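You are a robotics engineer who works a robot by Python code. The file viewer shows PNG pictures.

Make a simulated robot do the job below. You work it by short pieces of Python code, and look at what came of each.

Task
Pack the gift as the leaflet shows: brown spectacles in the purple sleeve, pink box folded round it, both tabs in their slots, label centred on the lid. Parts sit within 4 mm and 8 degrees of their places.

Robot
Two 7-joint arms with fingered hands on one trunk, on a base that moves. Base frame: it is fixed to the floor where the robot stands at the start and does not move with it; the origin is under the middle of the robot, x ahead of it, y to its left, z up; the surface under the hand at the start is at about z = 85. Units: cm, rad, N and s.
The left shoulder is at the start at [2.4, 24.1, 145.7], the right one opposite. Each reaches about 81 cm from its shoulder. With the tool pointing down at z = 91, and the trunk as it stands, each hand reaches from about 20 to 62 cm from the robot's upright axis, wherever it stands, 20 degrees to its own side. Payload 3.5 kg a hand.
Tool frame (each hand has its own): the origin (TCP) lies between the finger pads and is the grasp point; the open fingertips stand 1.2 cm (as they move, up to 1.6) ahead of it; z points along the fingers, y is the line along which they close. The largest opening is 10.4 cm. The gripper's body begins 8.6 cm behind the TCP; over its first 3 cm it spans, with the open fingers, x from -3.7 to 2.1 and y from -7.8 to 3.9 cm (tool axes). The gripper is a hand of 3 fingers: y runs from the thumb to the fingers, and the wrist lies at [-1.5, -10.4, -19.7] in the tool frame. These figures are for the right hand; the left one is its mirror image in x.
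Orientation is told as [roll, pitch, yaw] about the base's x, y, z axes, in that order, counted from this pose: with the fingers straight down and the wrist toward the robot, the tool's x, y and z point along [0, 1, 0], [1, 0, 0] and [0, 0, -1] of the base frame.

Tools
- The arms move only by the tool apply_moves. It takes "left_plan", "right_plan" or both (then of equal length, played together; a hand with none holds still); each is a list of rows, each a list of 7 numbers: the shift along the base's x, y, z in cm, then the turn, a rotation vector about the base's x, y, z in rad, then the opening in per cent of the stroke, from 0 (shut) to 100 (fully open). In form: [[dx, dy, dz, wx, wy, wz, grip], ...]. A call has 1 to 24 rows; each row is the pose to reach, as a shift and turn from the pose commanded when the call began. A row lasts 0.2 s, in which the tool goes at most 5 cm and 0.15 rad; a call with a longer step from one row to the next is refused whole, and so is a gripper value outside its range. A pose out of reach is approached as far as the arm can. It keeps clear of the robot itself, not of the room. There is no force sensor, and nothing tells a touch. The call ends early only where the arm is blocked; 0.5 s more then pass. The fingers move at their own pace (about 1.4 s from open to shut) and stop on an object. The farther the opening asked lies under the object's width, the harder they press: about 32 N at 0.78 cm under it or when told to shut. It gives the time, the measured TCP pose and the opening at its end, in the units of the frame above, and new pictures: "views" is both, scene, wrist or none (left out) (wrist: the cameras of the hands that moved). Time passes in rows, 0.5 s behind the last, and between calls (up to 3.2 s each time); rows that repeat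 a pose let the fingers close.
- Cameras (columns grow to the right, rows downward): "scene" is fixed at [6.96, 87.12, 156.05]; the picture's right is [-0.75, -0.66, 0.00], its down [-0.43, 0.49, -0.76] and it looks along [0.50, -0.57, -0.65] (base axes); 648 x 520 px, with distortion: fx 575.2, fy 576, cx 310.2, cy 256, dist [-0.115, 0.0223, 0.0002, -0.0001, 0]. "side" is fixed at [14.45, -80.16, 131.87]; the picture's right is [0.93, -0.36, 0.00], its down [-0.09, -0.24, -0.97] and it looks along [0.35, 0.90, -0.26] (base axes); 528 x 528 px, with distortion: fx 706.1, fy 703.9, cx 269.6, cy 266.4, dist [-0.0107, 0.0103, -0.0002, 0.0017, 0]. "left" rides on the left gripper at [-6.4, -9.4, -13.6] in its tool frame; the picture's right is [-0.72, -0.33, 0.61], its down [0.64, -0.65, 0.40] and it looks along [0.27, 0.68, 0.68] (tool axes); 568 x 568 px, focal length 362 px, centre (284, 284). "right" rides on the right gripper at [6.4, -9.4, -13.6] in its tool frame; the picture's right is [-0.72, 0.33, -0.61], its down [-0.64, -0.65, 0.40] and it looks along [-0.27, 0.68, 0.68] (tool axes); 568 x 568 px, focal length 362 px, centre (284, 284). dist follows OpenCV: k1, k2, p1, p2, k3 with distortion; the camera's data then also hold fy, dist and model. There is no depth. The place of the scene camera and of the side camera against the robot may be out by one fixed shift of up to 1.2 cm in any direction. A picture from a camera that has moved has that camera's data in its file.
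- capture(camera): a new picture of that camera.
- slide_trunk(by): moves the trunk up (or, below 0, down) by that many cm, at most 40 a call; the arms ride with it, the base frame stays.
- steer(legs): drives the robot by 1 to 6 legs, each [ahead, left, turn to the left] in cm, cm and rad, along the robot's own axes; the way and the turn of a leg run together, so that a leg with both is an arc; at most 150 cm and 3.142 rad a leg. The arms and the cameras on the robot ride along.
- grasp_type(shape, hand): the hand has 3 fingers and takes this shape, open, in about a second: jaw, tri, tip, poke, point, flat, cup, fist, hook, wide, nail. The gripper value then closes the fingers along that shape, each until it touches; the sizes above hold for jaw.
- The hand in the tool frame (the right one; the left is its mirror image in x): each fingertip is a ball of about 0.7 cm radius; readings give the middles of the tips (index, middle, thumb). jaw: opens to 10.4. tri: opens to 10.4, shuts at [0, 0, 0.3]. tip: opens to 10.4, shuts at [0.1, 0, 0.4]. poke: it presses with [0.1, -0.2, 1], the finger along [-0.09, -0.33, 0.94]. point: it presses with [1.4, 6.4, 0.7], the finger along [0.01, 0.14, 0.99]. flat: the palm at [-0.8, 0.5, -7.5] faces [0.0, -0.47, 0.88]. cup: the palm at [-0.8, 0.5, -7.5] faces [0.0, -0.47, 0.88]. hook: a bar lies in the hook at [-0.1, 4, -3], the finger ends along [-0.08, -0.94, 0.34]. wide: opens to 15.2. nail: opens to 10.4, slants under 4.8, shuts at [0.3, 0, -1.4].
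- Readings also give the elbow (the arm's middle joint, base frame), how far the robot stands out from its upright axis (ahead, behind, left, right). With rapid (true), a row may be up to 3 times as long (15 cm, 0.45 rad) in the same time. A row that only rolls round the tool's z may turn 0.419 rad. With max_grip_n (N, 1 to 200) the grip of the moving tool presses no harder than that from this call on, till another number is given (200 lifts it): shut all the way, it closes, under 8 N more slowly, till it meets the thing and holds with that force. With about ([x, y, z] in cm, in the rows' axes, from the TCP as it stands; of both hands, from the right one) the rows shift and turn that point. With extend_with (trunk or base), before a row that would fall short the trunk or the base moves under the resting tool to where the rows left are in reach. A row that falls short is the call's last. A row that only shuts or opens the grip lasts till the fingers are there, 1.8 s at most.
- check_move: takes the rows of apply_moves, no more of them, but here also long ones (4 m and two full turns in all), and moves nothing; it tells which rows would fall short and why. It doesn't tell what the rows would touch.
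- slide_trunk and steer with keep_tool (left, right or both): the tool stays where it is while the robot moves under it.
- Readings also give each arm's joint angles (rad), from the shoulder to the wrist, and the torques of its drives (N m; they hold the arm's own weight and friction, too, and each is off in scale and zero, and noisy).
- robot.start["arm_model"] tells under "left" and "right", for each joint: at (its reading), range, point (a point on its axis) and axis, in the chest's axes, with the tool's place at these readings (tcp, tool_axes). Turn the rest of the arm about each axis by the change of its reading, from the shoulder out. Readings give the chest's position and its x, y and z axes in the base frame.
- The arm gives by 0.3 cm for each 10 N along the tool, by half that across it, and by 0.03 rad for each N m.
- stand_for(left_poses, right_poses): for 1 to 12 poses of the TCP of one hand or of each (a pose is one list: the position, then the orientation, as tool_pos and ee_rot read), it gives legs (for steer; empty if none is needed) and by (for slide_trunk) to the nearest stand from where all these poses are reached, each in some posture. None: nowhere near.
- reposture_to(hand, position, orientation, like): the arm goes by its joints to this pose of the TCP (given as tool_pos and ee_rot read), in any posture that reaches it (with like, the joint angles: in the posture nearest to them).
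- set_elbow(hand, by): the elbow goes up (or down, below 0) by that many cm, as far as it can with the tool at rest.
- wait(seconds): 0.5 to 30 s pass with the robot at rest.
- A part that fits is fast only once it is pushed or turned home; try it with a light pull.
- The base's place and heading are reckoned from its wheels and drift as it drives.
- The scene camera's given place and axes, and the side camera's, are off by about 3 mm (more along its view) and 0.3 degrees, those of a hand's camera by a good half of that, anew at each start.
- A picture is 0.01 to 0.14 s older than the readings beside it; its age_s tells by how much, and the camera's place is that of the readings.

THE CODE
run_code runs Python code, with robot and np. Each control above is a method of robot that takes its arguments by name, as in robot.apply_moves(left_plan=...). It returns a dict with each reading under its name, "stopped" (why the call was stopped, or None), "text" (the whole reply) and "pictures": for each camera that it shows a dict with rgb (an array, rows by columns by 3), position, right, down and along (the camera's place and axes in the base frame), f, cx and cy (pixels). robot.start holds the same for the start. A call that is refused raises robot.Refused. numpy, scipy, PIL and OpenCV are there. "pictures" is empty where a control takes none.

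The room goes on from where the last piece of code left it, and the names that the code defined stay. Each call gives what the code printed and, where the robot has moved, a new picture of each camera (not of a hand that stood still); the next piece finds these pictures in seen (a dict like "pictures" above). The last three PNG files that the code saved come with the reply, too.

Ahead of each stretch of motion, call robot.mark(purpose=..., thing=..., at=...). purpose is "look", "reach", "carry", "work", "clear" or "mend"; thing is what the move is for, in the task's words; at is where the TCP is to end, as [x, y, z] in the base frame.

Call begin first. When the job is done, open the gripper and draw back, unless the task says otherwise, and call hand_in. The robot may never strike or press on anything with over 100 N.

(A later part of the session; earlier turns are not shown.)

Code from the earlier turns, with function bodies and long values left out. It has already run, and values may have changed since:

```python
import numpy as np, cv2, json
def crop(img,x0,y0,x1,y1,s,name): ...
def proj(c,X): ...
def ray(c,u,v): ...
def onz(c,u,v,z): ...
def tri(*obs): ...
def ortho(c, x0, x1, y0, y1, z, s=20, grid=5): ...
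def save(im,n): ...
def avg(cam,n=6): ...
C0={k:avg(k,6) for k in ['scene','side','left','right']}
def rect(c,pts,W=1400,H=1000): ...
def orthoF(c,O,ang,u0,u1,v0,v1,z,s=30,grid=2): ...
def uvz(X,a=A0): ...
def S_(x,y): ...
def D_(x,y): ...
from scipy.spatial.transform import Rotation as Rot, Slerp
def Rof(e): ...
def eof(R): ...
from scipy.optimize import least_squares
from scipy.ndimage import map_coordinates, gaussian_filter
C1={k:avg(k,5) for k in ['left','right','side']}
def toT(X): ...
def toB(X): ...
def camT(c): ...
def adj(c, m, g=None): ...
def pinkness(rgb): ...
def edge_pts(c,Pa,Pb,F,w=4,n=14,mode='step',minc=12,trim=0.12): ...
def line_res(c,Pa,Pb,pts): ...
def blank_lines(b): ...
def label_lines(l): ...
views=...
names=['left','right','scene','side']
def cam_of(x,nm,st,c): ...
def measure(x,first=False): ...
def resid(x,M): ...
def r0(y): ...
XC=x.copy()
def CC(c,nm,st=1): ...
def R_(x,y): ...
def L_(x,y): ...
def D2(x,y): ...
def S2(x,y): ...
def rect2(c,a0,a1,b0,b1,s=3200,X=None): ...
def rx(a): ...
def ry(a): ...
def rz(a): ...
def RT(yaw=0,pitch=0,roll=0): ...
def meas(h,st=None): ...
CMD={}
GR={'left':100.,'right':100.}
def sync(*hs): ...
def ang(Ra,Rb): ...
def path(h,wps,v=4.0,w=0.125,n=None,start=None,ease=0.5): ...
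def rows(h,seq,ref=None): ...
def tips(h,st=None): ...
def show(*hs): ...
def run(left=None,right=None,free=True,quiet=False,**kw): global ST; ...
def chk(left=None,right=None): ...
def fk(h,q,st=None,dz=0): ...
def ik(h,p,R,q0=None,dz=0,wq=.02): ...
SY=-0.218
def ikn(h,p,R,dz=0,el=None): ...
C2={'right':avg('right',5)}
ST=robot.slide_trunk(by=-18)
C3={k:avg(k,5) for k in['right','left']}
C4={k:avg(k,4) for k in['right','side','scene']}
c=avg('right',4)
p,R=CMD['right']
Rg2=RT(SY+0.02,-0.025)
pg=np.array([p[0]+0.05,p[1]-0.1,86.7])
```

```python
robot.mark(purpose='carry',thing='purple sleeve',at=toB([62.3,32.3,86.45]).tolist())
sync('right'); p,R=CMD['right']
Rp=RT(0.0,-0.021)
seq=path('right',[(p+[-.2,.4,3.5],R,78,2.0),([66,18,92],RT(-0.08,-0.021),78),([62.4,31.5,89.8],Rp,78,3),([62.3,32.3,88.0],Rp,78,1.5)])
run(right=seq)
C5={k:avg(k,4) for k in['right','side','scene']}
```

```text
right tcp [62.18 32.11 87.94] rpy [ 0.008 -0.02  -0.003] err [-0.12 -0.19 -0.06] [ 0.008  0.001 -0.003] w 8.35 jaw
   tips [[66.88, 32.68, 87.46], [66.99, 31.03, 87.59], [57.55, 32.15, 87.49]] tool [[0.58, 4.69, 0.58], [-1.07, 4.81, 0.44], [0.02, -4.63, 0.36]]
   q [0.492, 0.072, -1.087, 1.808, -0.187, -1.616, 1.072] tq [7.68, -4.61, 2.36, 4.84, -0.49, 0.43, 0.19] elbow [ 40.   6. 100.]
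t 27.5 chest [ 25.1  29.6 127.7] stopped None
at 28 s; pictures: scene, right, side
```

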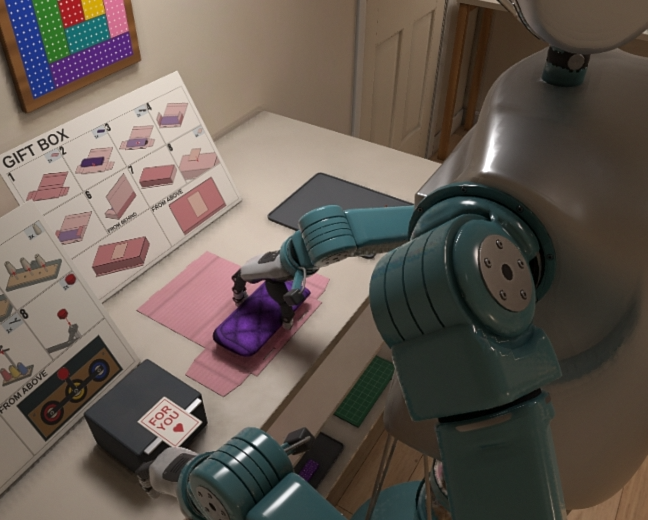

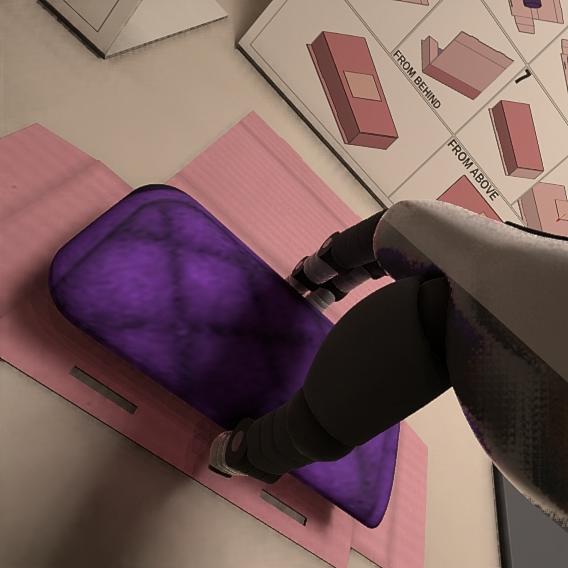

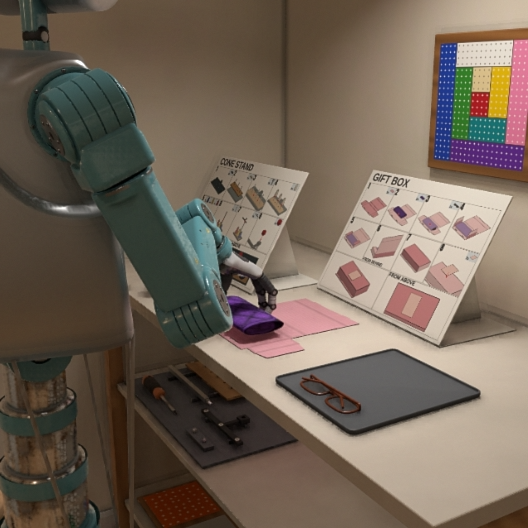

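```python
views+= [('right',1,camT(C5['right'])),('left',1,camT(C3['left'])),('right',1,camT(C3['right']))]
allow={2:lambda k:not(k.startswith('l') or k.endswith('L') or k in('cb','cl','cf','far')),3:lambda k:k in('sideR','farR'),
       6:lambda k:k in('front','sideL','farL','outL','wbL','outR','wnR'),7:lambda k:k in('lf','lb','ll','lr','outL','wnL','c1L','c2L','wbL'),8:lambda k:k in('sideR','farR')}
def measure(x):
    M=[]
    for vi,(nm,st,c) in enumerate(views):
        cc=cam_of(x,nm,st,c); Fp=pinkness(c['rgb']); Fg=c['rgb'].astype(float).mean(2)
        L={**blank_lines(x[:13]),**label_lines(x[13:19])}
        for k,(a,b,mode) in L.items():
            if vi in allow and not allow[vi](k): continue
            if vi==6 and k=='sideL': a=a+(b-a)*.3
            if vi==6 and k=='front': a=a+(b-a)*.55
            if vi==6 and k=='outR': b=a+(b-a)*.8
            if min((a-cc['position'])@cc['along'],(b-cc['position'])@cc['along'])<1: continue
            n=int(np.clip(np.linalg.norm(proj(cc,a)-proj(cc,b))/6,2,12))
            pts=edge_pts(cc,a,b,Fp if mode=='step' else Fg,(3.5 if vi<6 else 6) if mode!='dip' else (4 if vi<6 else 7),n,'dip' if mode=='dip' else 'step',{'step':12,'dip':3,'w':60}[mode])
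            if len(pts): M.append((vi,k,pts))
    return M
# each hand picture also gets its own small pose error (noise of the readings)
def resid2(y,M):
    x=y[:49]; e=y[49:].reshape(-1,6)
    L={**blank_lines(x[:13]),**label_lines(x[13:19])}; cs=[cam_of(x,*v) for v in views]
    cs=[c if i<2 else adj(c,e[i-2]) for i,c in enumerate(cs)]
    R=[line_res(cs[vi],L[k][0],L[k][1],pts)/(0.3*np.sqrt(len(pts))) for vi,k,pts in M]
    return np.concatenate(R+[resid(x,[]),(e/[.04,.04,.04,.0012,.0012,.0012]).ravel()])
y=np.r_[XC,np.zeros(6*(len(views)-2))]
for it in range(3):
    M=measure(y[:49]); s=least_squares(resid2,y,args=(M,),loss='soft_l1',f_scale=.6); y=s.x
x=y[:49]
print('blank',x[:13]);print('label',x[13:19]);print(x[19:43].reshape(4,6));print(x[43:]); print(y[49:].reshape(-1,6))
print('sd',np.sqrt(np.diag(np.linalg.inv(s.jac.T@s.jac)))[:19])
L={**blank_lines(x[:13]),**label_lines(x[13:19])}; cs=[cam_of(x,*v) for v in views]
for vi in range(4,len(views)): print(vi,{k:round(float(np.median(line_res(cs[vi],L[k][0],L[k][1],p))),1) for v,k,p in M if v==vi})
XC=x.copy()
k5=CC(C5['right'],'right')
save(orthoF(k5,(0,0),0,54,72,14,50,XC[3],35,1),'a.png')
crop(C5['right']['rgb'],40,340,200,460,8,'b.png')
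```

```text
blank [67.251 32.094  0.    85.113  9.595 10.593  3.168  9.652  2.997  3.017  2.967  9.415  0.2  ]
label [57.936 58.529 -0.038 92.477  3.58   2.572]
[[ 0.001  0.016  0.018  0.001  0.002  0.003]
 [ 0.005  0.026 -0.032  0.001 -0.004 -0.   ]
 [ 0.059 -0.003 -0.233  0.004  0.003 -0.   ]
 [ 0.048  0.012  0.008  0.001  0.004  0.001]]
[-0.077 -0.051 -0.004 -0.252 -0.317  0.172]
[[ 0.011  0.002  0.    -0.     0.001  0.   ]
 [ 0.002 -0.013 -0.004  0.001 -0.     0.001]
 [ 0.016 -0.051  0.003  0.002 -0.    -0.   ]
 [ 0.019  0.008 -0.008 -0.001  0.001 -0.   ]
 [ 0.001  0.045  0.107 -0.    -0.    -0.001]
 [-0.075  0.051 -0.001 -0.    -0.     0.   ]
 [-0.024 -0.019 -0.019  0.001 -0.002  0.   ]]
sd [0.151 0.142 0.002 0.136 0.029 0.049 0.036 0.051 0.037 0.022 0.022 0.051 0.031 0.138 0.122 0.009 0.132 0.022 0.017]
4 {'far': -0.7, 'cb': -1.1, 'cl': -0.9, 'cf': -0.8, 'sideL': -1.2, 'farL': -0.7, 'outL': -0.8, 'wbL': -0.8, 'c1L': -0.7, 'c2L': -0.8, 'farR': 0.7, 'lf': -0.7, 'lb': -1.0, 'll': -0.9, 'lr': -1.5}
5 {'far': -0.0, 'cb': 0.1, 'cl': 0.1, 'cf': 0.1, 'sideL': -0.5, 'farL': -0.1, 'sideR': -0.7, 'farR': -0.1, 'outR': -0.7, 'wbR': -0.1, 'c1R': -0.6, 'c2R': -0.6}
6 {'front': -0.3, 'sideL': -1.4, 'farL': 0.9, 'outL': -2.6, 'wbL': 0.9, 'outR': 0.6, 'wnR': 0.4}
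7 {'outL': 1.1, 'wbL': 0.0, 'wnL': 0.1, 'c1L': 1.4, 'c2L': 0.8, 'lf': -0.2, 'lb': -0.1, 'll': 1.5, 'lr': 1.7}
8 {'sideR': 1.9, 'farR': -0.3}
at 28 s; pictures: a.png, b.png
```

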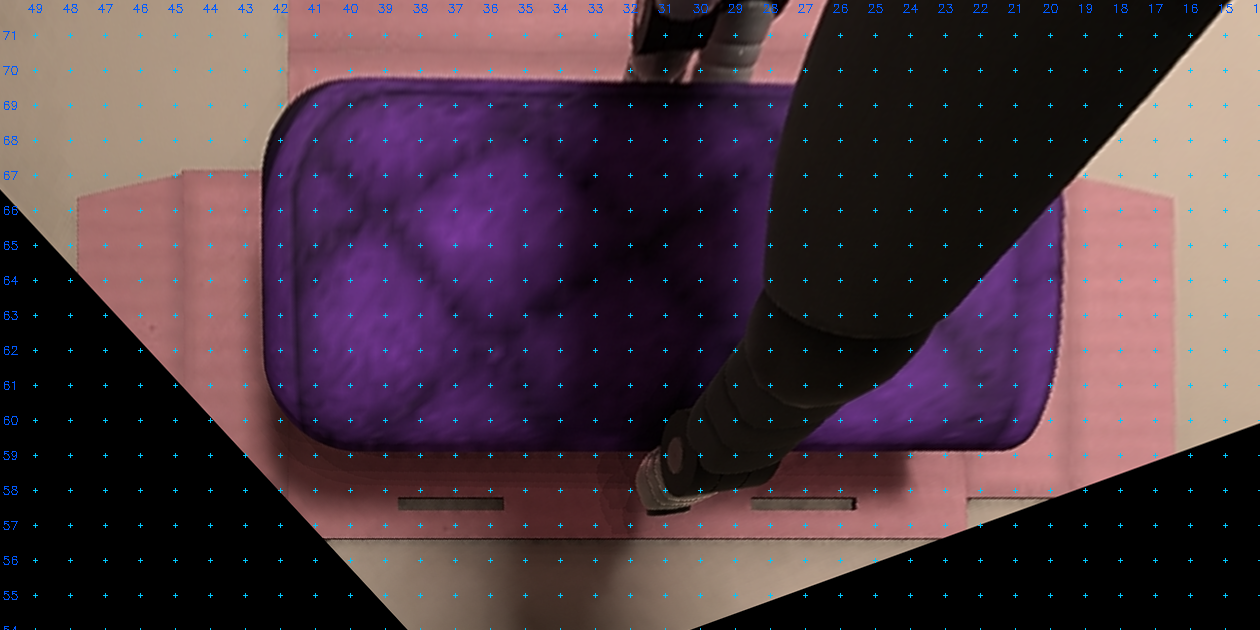

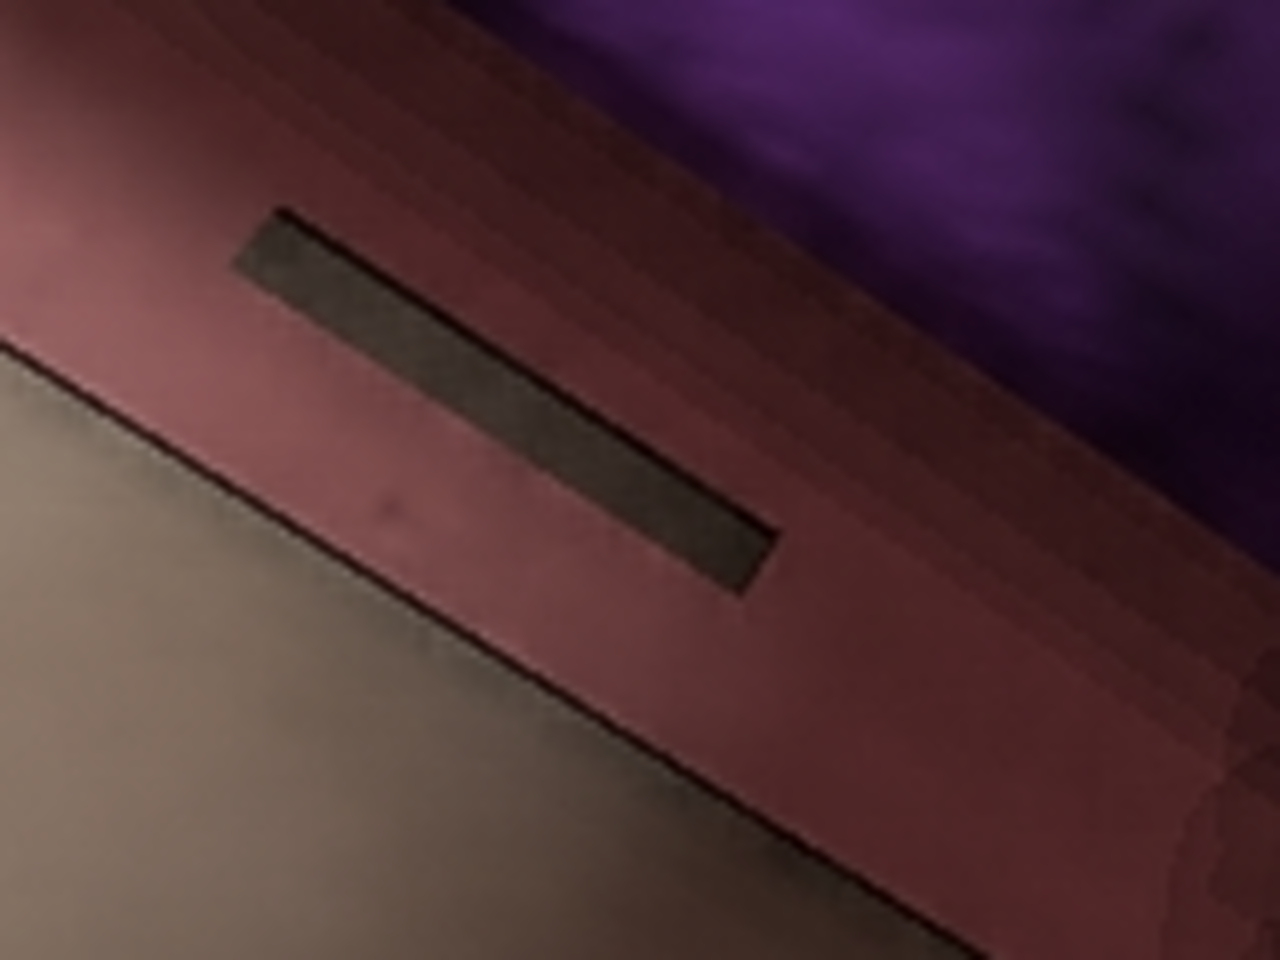

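```python
from scipy.spatial import ConvexHull
def purple(rgb):
    f=rgb.astype(float)+3; return (f[...,2]-f[...,1])/(f[...,2]+f[...,1])
def sleeve_pts(sh):
    a,b,n,Lh,rc,rv=sh; t=np.linspace(0,2*np.pi,72,endpoint=False)
    cx=np.sign(np.cos(t))*np.abs(np.cos(t))**(2/n); cz=np.sign(np.sin(t))*np.abs(np.sin(t))**(2/n)
    P=[np.stack([a*cx,np.full_like(t,-Lh),b*cz],1)]
    for ph in np.linspace(0,np.pi/2,9):
        d=rc*(1-np.sin(ph)); aa=a-rc*(1-np.cos(ph)); e=min(d/max(rv,1e-3),1); bb=b*np.sqrt(max(1-(1-e)**2,0.0))*0.7+0.3*b
        P.append(np.stack([aa*cx,np.full_like(t,Lh-d),bb*cz],1))
    return np.vstack(P)
def posed(P,q): return P@Rot.from_euler('xyz',q[3:6]).as_matrix().T+q[:3]
def hull_sd(uv,pts):
    H=ConvexHull(uv); return (pts@H.equations[:,:2].T+H.equations[:,2]).max(1)
def sil_pts(c,P,w=5,step=5):
    uv=proj(c,P); H=ConvexHull(uv); V=uv[H.vertices]; V=np.vstack([V,V[:1]]); sl=np.r_[0,np.cumsum(np.linalg.norm(np.diff(V,axis=0),axis=1))]
    f=c['rgb'].astype(float); F=purple(c['rgb']); G=f.mean(2); out=[]; s=np.arange(-w,w+.01,.25); Hh,W=F.shape
    at=lambda t:np.array([np.interp(t%sl[-1],sl,V[:,0]),np.interp(t%sl[-1],sl,V[:,1])])
    for t in np.arange(0,sl[-1],step):
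        p=at(t); d=at(t+2)-at(t-2); d/=np.linalg.norm(d); q=np.array([d[1],-d[0]])
        if not(w+2<p[0]<W-w-3 and w+2<p[1]<Hh-w-3): continue
        co=[p[1]+q[1]*s,p[0]+q[0]*s]; pf=map_coordinates(F,co,order=1); pg=map_coordinates(f[...,1],co,order=1)
        if pf[:4].mean()<.13 or pf[-4:].mean()>.1 or pg[-4:].mean()-pg[:4].mean()<14: continue
        a,b=pg[:6].min(),pg[-6:].mean(); i=np.where(pg<(a+b)/2)[0]
        if len(i)==0 or i[-1]>=len(s)-2: continue
        i=i[-1]; o=s[i]+.25*((a+b)/2-pg[i])/(pg[i+1]-pg[i]); out.append(p+q*o)
    return np.array(out).reshape(-1,2)
K0={k:CC(C0[k],k,0) for k in names}
VA=[K0['right'],K0['left'],K0['side'],K0['scene'],CC(C1['right'],'right'),CC(C2['right'],'right'),CC(C3['right'],'right')]
VB=[CC(C5['right'],'right'),CC(C5['side'],'side',0),CC(C5['scene'],'scene',0)]
z=np.r_[4.2,1.25,2.3,8.9,1.9,1.0, 71.3,-2.3,86.75,0,0,SY, 62.27,32.5,88.1,0,0,0]
for it in range(4):
    P=sleeve_pts(z[:6]); OA=[sil_pts(c,posed(P,z[6:12]),4,4) for c in VA]; OB=[sil_pts(c,posed(P,z[12:]),(12 if it<2 else 6) if i==0 else 4,8 if i==0 else 3) for i,c in enumerate(VB)]
    def f(z):
        P=sleeve_pts(z[:6])
        return np.concatenate([hull_sd(proj(c,posed(P,z[6:12])),o) for c,o in zip(VA,OA) if len(o)]+[hull_sd(proj(c,posed(P,z[12:])),o)*(.5 if i==0 else 1) for i,(c,o) in enumerate(zip(VB,OB)) if len(o)]+[z[9:11]*100,z[15:17]*30])
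    s=least_squares(f,z,loss='soft_l1',f_scale=.5,diff_step=None,x_scale=[1]*6+[1,1,1,.1,.1,.1]*2); z=s.x
print(z[:6],z[6:12],z[12:],[len(o) for o in OA+OB]); SH=z[:6].copy(); ZB=z[12:].copy()
def draw_hull(c,P,o=None,box=None,s=3):
    im=cv2.resize(c['rgb'],None,fx=s,fy=s,interpolation=cv2.INTER_CUBIC); uv=proj(c,P); V=uv[ConvexHull(uv).vertices]
    cv2.polylines(im,[((V+.5)*s-.5).round().astype(np.int32)],True,(0,255,0),1)
    if o is not None:
        for p in o: cv2.circle(im,tuple(((p+.5)*s-.5).round().astype(int)),1,(255,255,0),-1)
    a=np.clip((uv.min(0)-15)*s,0,None).astype(int);b=((uv.max(0)+15)*s).astype(int); return im[a[1]:b[1],a[0]:b[0]]
P=sleeve_pts(SH)
save(draw_hull(VB[0],posed(P,ZB),OB[0],s=3),'a.png');save(draw_hull(VB[1],posed(P,ZB),OB[1],s=8),'b.png');save(draw_hull(VB[2],posed(P,ZB),OB[2],s=8),'c.png')
```

```text
[4.22  1.201 3.736 8.865 2.124 1.391] [71.189 -2.26  86.367 -0.003 -0.056 -0.223] [62.284 32.853 87.779  0.023  0.078  0.011] [72, 68, 56, 46, 39, 79, 83, 84, 36, 43]
at 28 s; pictures: a.png, b.png, c.png
```

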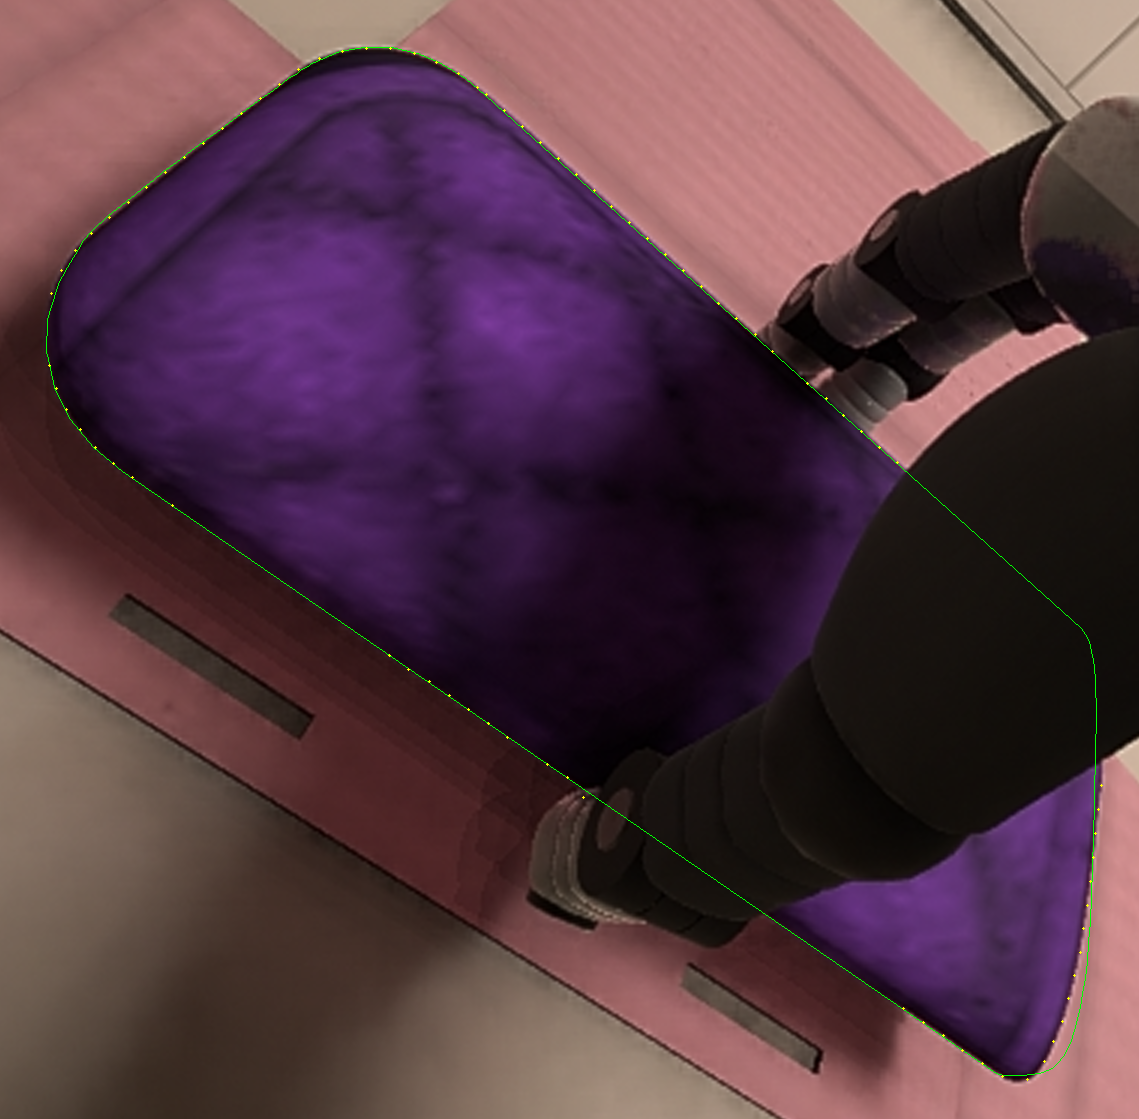

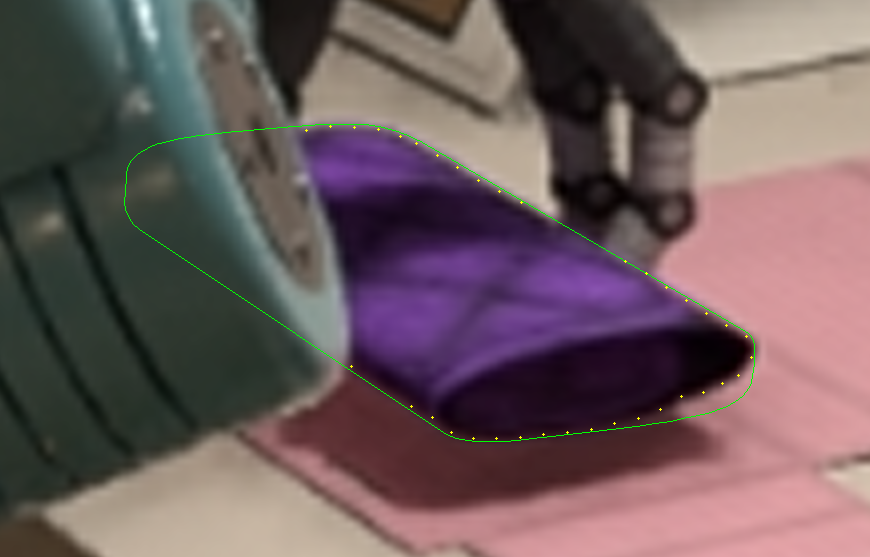

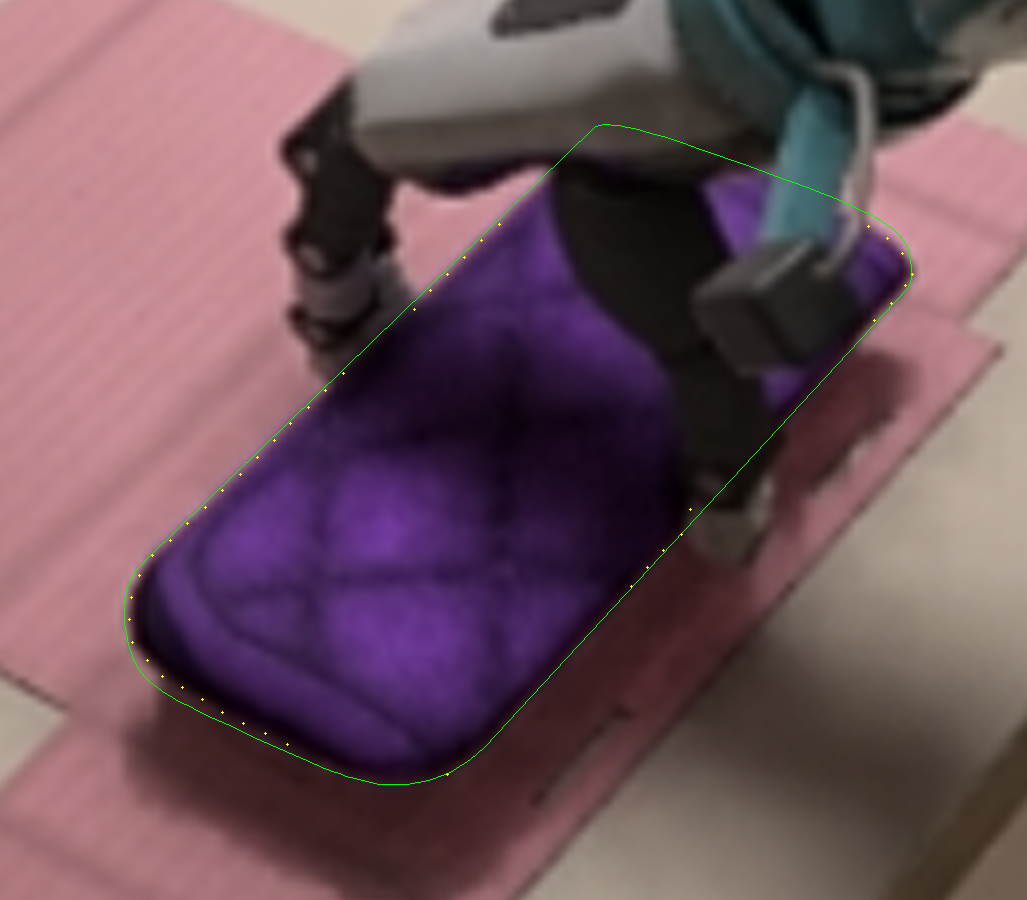

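```python
def sleeve_pts(sh):
    a,b,n,Lh,rc,rv=sh[:6]; be=sh[6] if len(sh)>6 else .3; t=np.linspace(0,2*np.pi,72,endpoint=False)
    cx=np.sign(np.cos(t))*np.abs(np.cos(t))**(2/n); cz=np.sign(np.sin(t))*np.abs(np.sin(t))**(2/n)
    P=[np.stack([a*cx,np.full_like(t,-Lh),b*cz],1)]
    for ph in np.linspace(0,np.pi/2,9):
        d=rc*(1-np.sin(ph)); aa=a-rc*(1-np.cos(ph)); e=min(d/max(rv,1e-3),1); bb=b*(np.sqrt(max(1-(1-e)**2,0.0))*(1-be)+be)
        P.append(np.stack([aa*cx,np.full_like(t,Lh-d),bb*cz],1))
    return np.vstack(P)
z=np.r_[4.2,1.25,2.1,8.9,2.0,1.2,.5, 71.2,-2.3,86.6,0,0,SY, 62.27,32.7,88.0,0,0,0]
for it in range(4):
    P=sleeve_pts(z[:7]); OA=[sil_pts(c,posed(P,z[7:13]),4,4) for c in VA]; OB=[sil_pts(c,posed(P,z[13:]),(12 if it<2 else 6) if i==0 else 4,8 if i==0 else 3) for i,c in enumerate(VB)]
    def f(z):
        P=sleeve_pts(z[:7])
        return np.concatenate([hull_sd(proj(c,posed(P,z[7:13])),o)-.25 for c,o in zip(VA,OA) if len(o)]+[(hull_sd(proj(c,posed(P,z[13:])),o)-.25)*(.3 if i==0 else 1) for i,(c,o) in enumerate(zip(VB,OB)) if len(o)])
    pr=lambda z:np.r_[z[10:12]*3000,z[16:18]*100,(z[2]-2.1)*100]
    def g(z):
        r=f(z); return np.r_[np.sign(r)*np.sqrt(2*.25*(np.sqrt(1+(r/.5)**2)-1)),pr(z)]
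    s=least_squares(g,z,x_scale=[1]*7+[1,1,1,.1,.1,.1]*2); z=s.x
print(z[:7],z[7:13],z[13:],np.median(abs(f(z)))); SH=z[:7].copy(); ZB=z[13:].copy()
P=sleeve_pts(SH)
save(draw_hull(VB[0],posed(P,ZB),OB[0],s=3),'a.png');save(draw_hull(VB[1],posed(P,ZB),OB[1],s=8),'b.png');save(draw_hull(VB[2],posed(P,ZB),OB[2],s=8),'c.png')
```

```text
[ 4.318  1.784  2.105  8.754  2.275  2.461 -0.129] [71.254 -2.152 86.334 -0.    -0.    -0.225] [62.347 33.056 87.687  0.     0.033  0.   ] 0.7312308244272714
at 28 s; pictures: a.png, b.png, c.png
```

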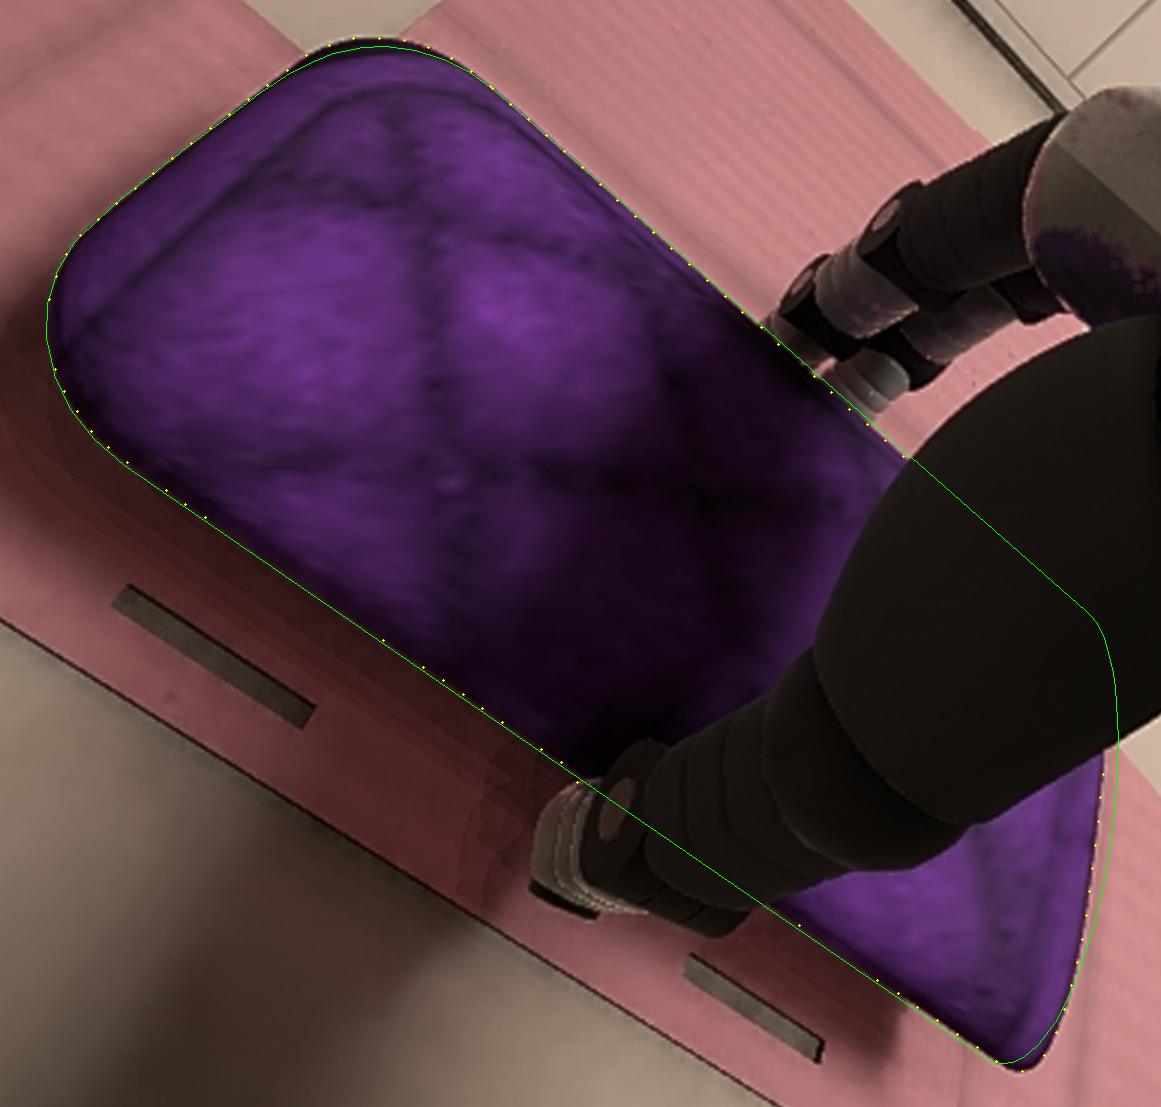

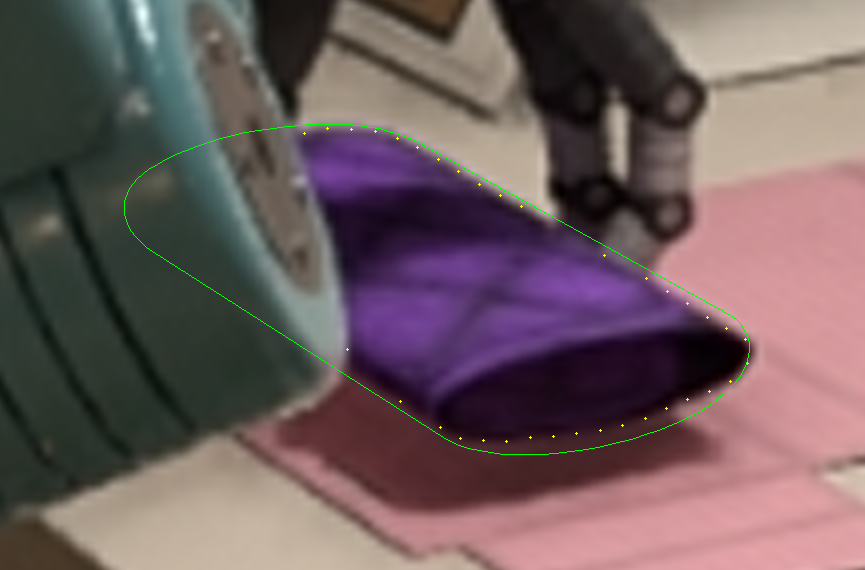

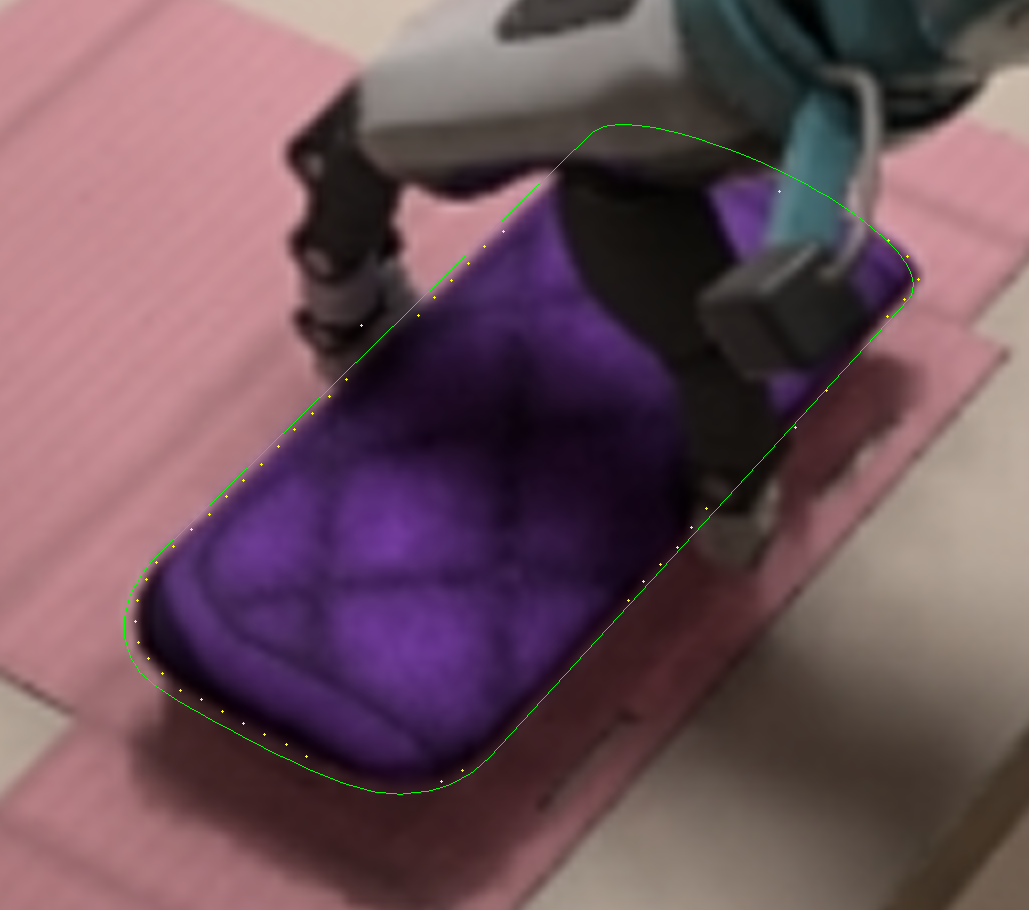

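```python
def fit_sleeve(VB,z,fixshape=False,wts=None,tilt=100):
    z=z.copy(); z0=z.copy(); wts=wts or [.4 if 'dist' not in c else 1 for c in VB]
    for it in range(4):
        P=sleeve_pts(z[:7]); OB=[sil_pts(c,posed(P,z[7:]),(12 if it<2 else 6) if 'dist' not in c else 4,8 if 'dist' not in c else 3) for c in VB]
        def f(z):
            P=sleeve_pts(z[:7]); return np.concatenate([(hull_sd(proj(c,posed(P,z[7:])),o))*w for c,o,w in zip(VB,OB,wts) if len(o)])
        def g(z):
            r=f(z); return np.r_[np.sign(r)*np.sqrt(2*.25*(np.sqrt(1+(r/.5)**2)-1)),z[10:12]*tilt,(z[:7]-z0[:7])*(1000 if fixshape else np.array([2,20,10,2,2,2,2]))]
        z=least_squares(g,z,x_scale=[1]*10+[.1]*3).x
    print(z[:7],z[7:],np.median(abs(f(z))).round(2),[len(o) for o in OB]); return z,OB
z,OB=fit_sleeve(VB,np.r_[4.2,1.2,2.1,8.85,2.0,1.2,.5,62.27,32.7,88.0,0,0,0],tilt=50)
SH=z[:7].copy(); ZB=z[7:].copy(); P=sleeve_pts(SH)
save(draw_hull(VB[0],posed(P,ZB),OB[0],s=3),'a.png');save(draw_hull(VB[1],posed(P,ZB),OB[1],s=8),'b.png');save(draw_hull(VB[2],posed(P,ZB),OB[2],s=8),'c.png')
```

```text
[4.232 1.189 2.138 8.89  2.168 1.393 0.164] [62.216 32.834 87.897  0.024  0.007  0.01 ] 0.18 [85, 32, 45]
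at 28 s; pictures: a.png, b.png, c.png
```

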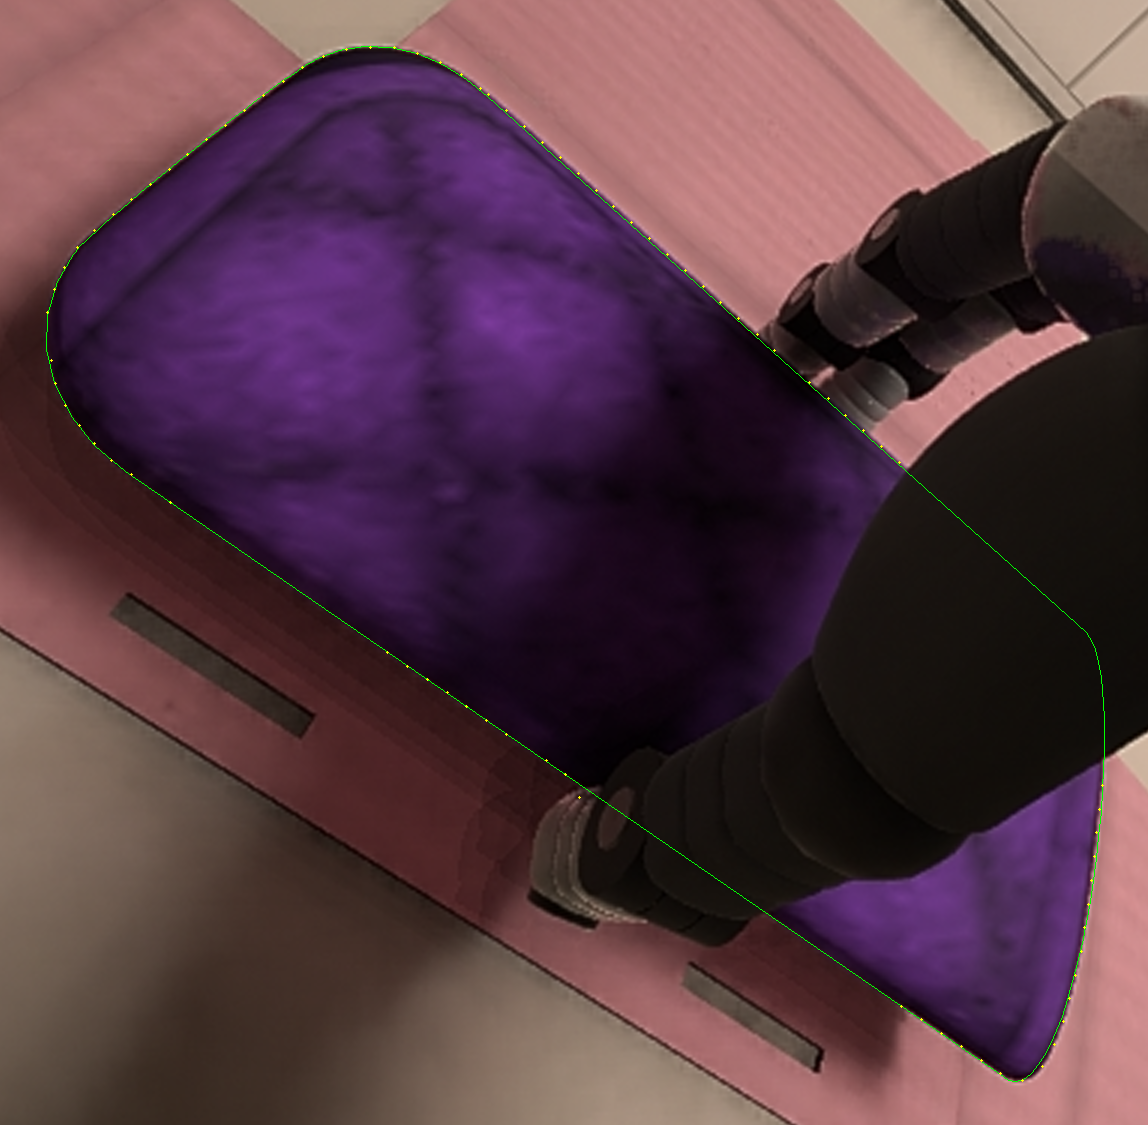

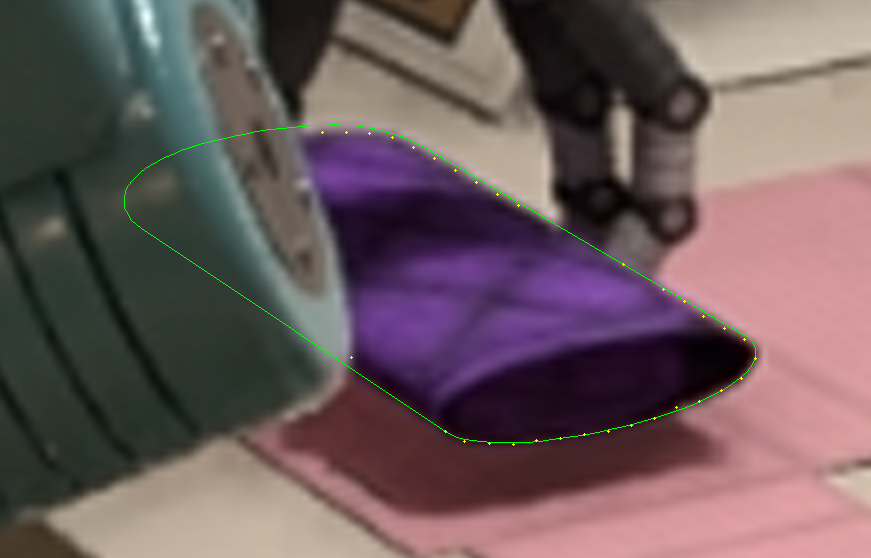

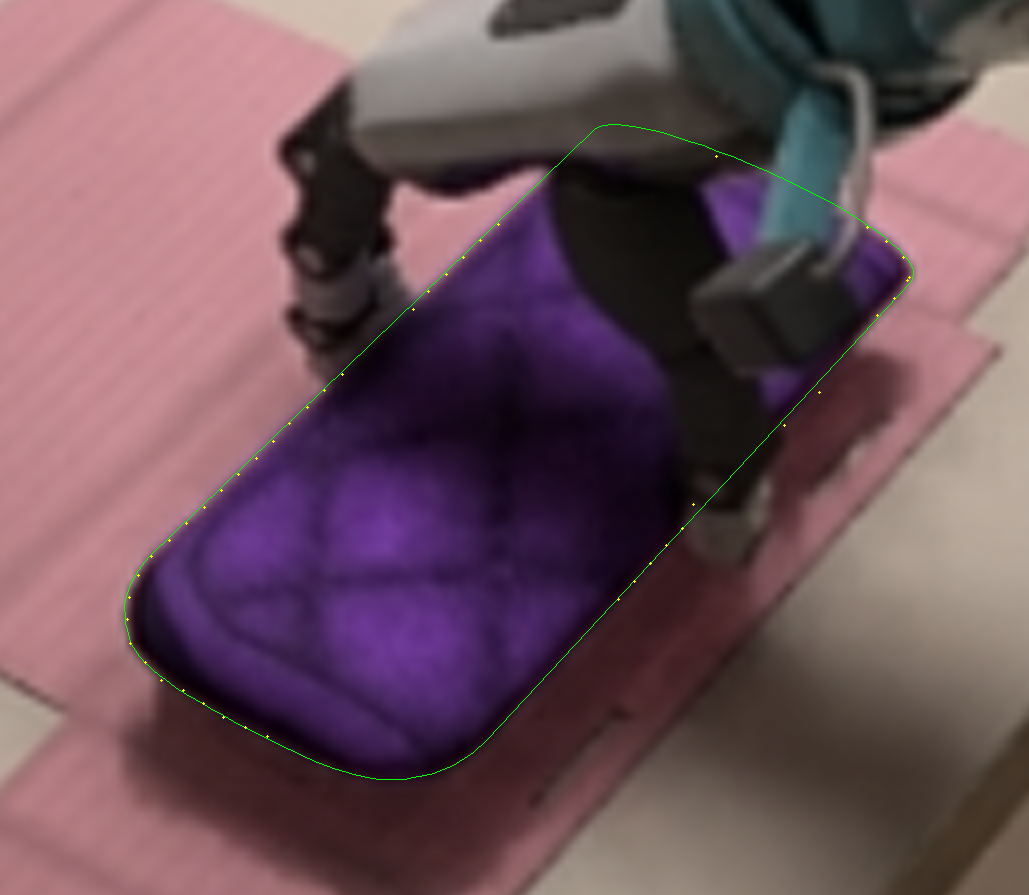

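```python
p,R=CMD['right']
Rn=rz(-0.007)@rx(-0.014)@R; pn=p+[0.2,-0.66,-1.5]
seq=[(p+[0.15,-0.5,-0.5],Rn,78),(p+[0.2,-0.66,-1.1],Rn,78),(pn,Rn,78),(pn,Rn,78)]
run(right=seq,free=False)
robot.mark(purpose='clear',thing='purple sleeve',at=toB(pn+[0,0,4]).tolist())
run(right=[(pn,Rn,86),(pn,Rn,93),(pn+[0,0,.1],Rn,95),(pn+[0,0,1.5],Rn,95),(pn+[0,0,3.5],Rn,95)])
C6={k:avg(k,4) for k in['right','side','scene']}
VB=[CC(C6['right'],'right'),CC(C6['side'],'side',0),CC(C6['scene'],'scene',0)]
z,OB=fit_sleeve(VB,np.r_[SH,62.43,32.15,86.35,0,0,0],tilt=100)
save(orthoF(VB[0],(0,0),0,54,72,14,50,85.15,35,1),'a.png')
```

```text
right tcp [62.35 31.39 86.38] rpy [-0.006 -0.019 -0.01 ] err [-0.02 -0.05 -0.06] [ 0.     0.001 -0.   ] w 8.12 jaw
   tips [[67.07, 31.92, 86.06], [67.16, 30.27, 86.04], [57.67, 31.41, 86.03]] tool [[0.57, 4.71, 0.41], [-1.07, 4.81, 0.44], [-0.03, -4.69, 0.26]]
   q [0.492, 0.094, -1.105, 1.777, -0.185, -1.587, 1.096] tq [7.84, -3.73, 2.84, 4.64, -0.19, 0.16, 0.03] elbow [ 40.   5. 101.]
t 28.8 chest [ 25.   29.6 127.7] stopped None
right tcp [62.53 31.39 89.72] rpy [-0.007 -0.022 -0.011] err [ 0.16 -0.06 -0.22] [-0.001 -0.002 -0.001] w 9.74 jaw
   tips [[68.01, 31.96, 89.42], [68.16, 30.23, 89.54], [56.81, 31.39, 89.44]] tool [[0.64, 5.46, 0.42], [-1.09, 5.63, 0.31], [-0.06, -5.73, 0.15]]
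   q [0.522, 0.077, -1.075, 1.852, -0.164, -1.684, 1.052] tq [8.68, -4.16, 3.21, 4.89, -0.34, 0.2, 0.05] elbow [ 41.   5. 101.]
t 31.1 chest [ 25.1  29.6 127.7] stopped None
[4.467 1.204 2.171 8.865 2.243 1.361 0.305] [62.244 32.072 86.268 -0.    -0.004 -0.001] 0.16 [59, 41, 75]
at 31 s; pictures: scene, right, side, a.png
```

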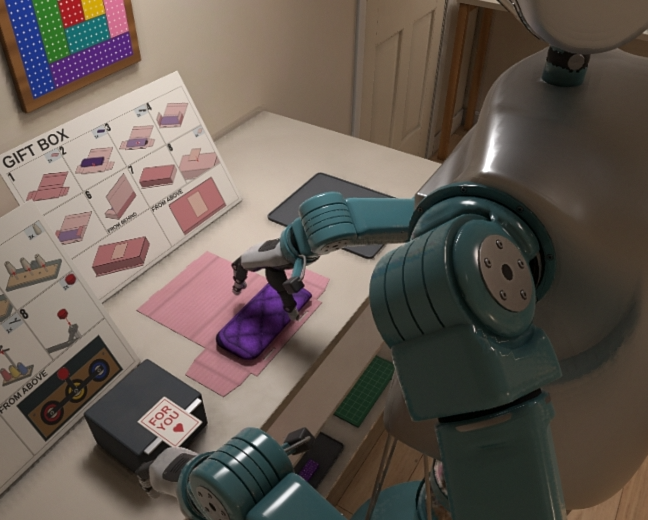

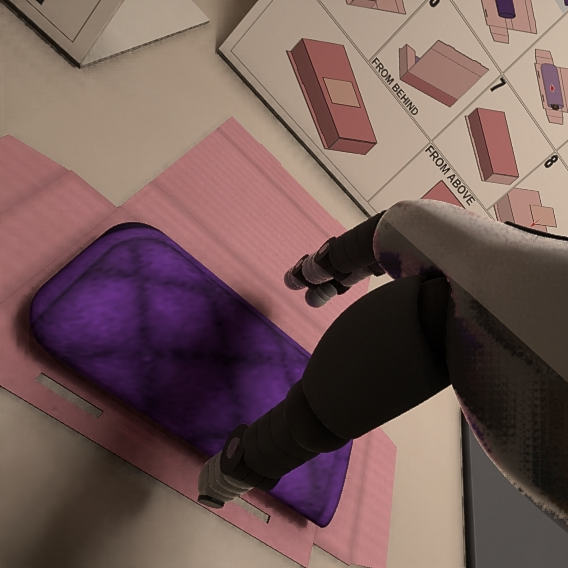

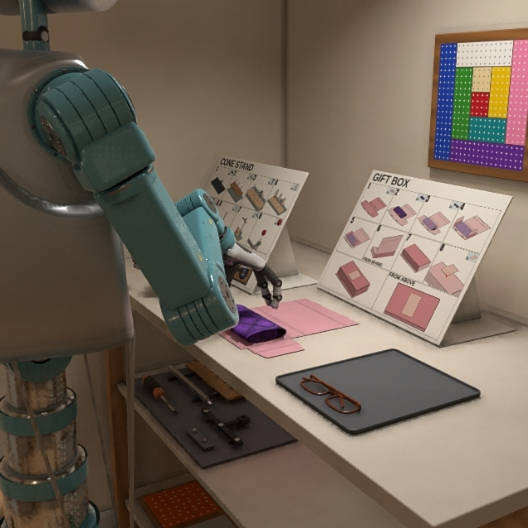

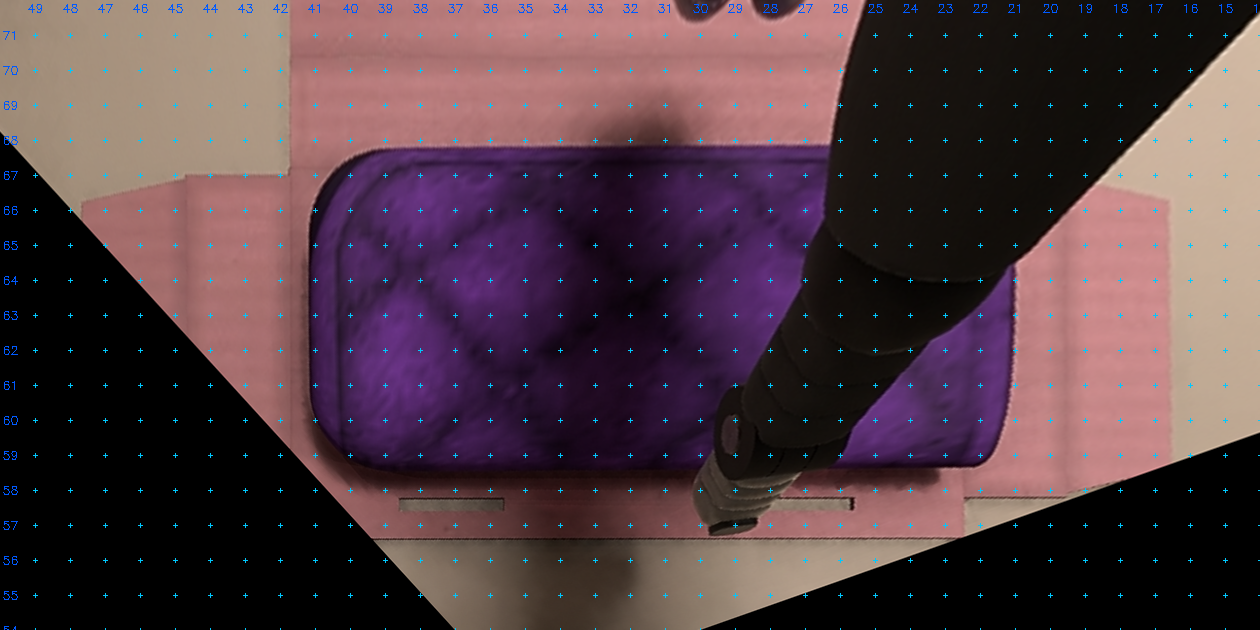

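```python
sync()
robot.mark(purpose='reach',thing='brown spectacles',at=toB([57.8,-4.5,86]).tolist())
RL=RT(-np.pi/2)
sl=path('left',[([47.5,61,97],RT(-0.35),80),([55,47,97],RT(-1.1),40),([62.3,37,91.5],RL,20)])
sr=path('right',[([62,27,93],RT(0),95),([59,6,94],RT(0),80),([57.8,-4.5,92],RT(0),70)],n=len(sl))
N=max(len(sl),len(sr)); print(len(sl),len(sr)); chk(left=sl,right=sr)
```

```text
15 15
left hand would fall short: row 1, 2, 3, 4, 5, 6, 7, 8, 9 (row 1: joint 4 at its end (1 is at the shoulder); short by 1.9 cm and 0.07 rad; another posture of the arm reaches the last pose; with extend_with the robot looks for a place from which the rows are in reach)
left fingertips at the last pose, as now bent (base frame): [[56.3, 39.9, 91.2], [58.0, 40.1, 91.1], [55.1, 51.6, 91.3]]
right fingertips at the last pose, as now bent (base frame): [[63.1, 5.7, 91.8], [63.5, 4.0, 91.8], [52.2, 3.4, 92.0]]
at 31 s; pictures: scene, side
```

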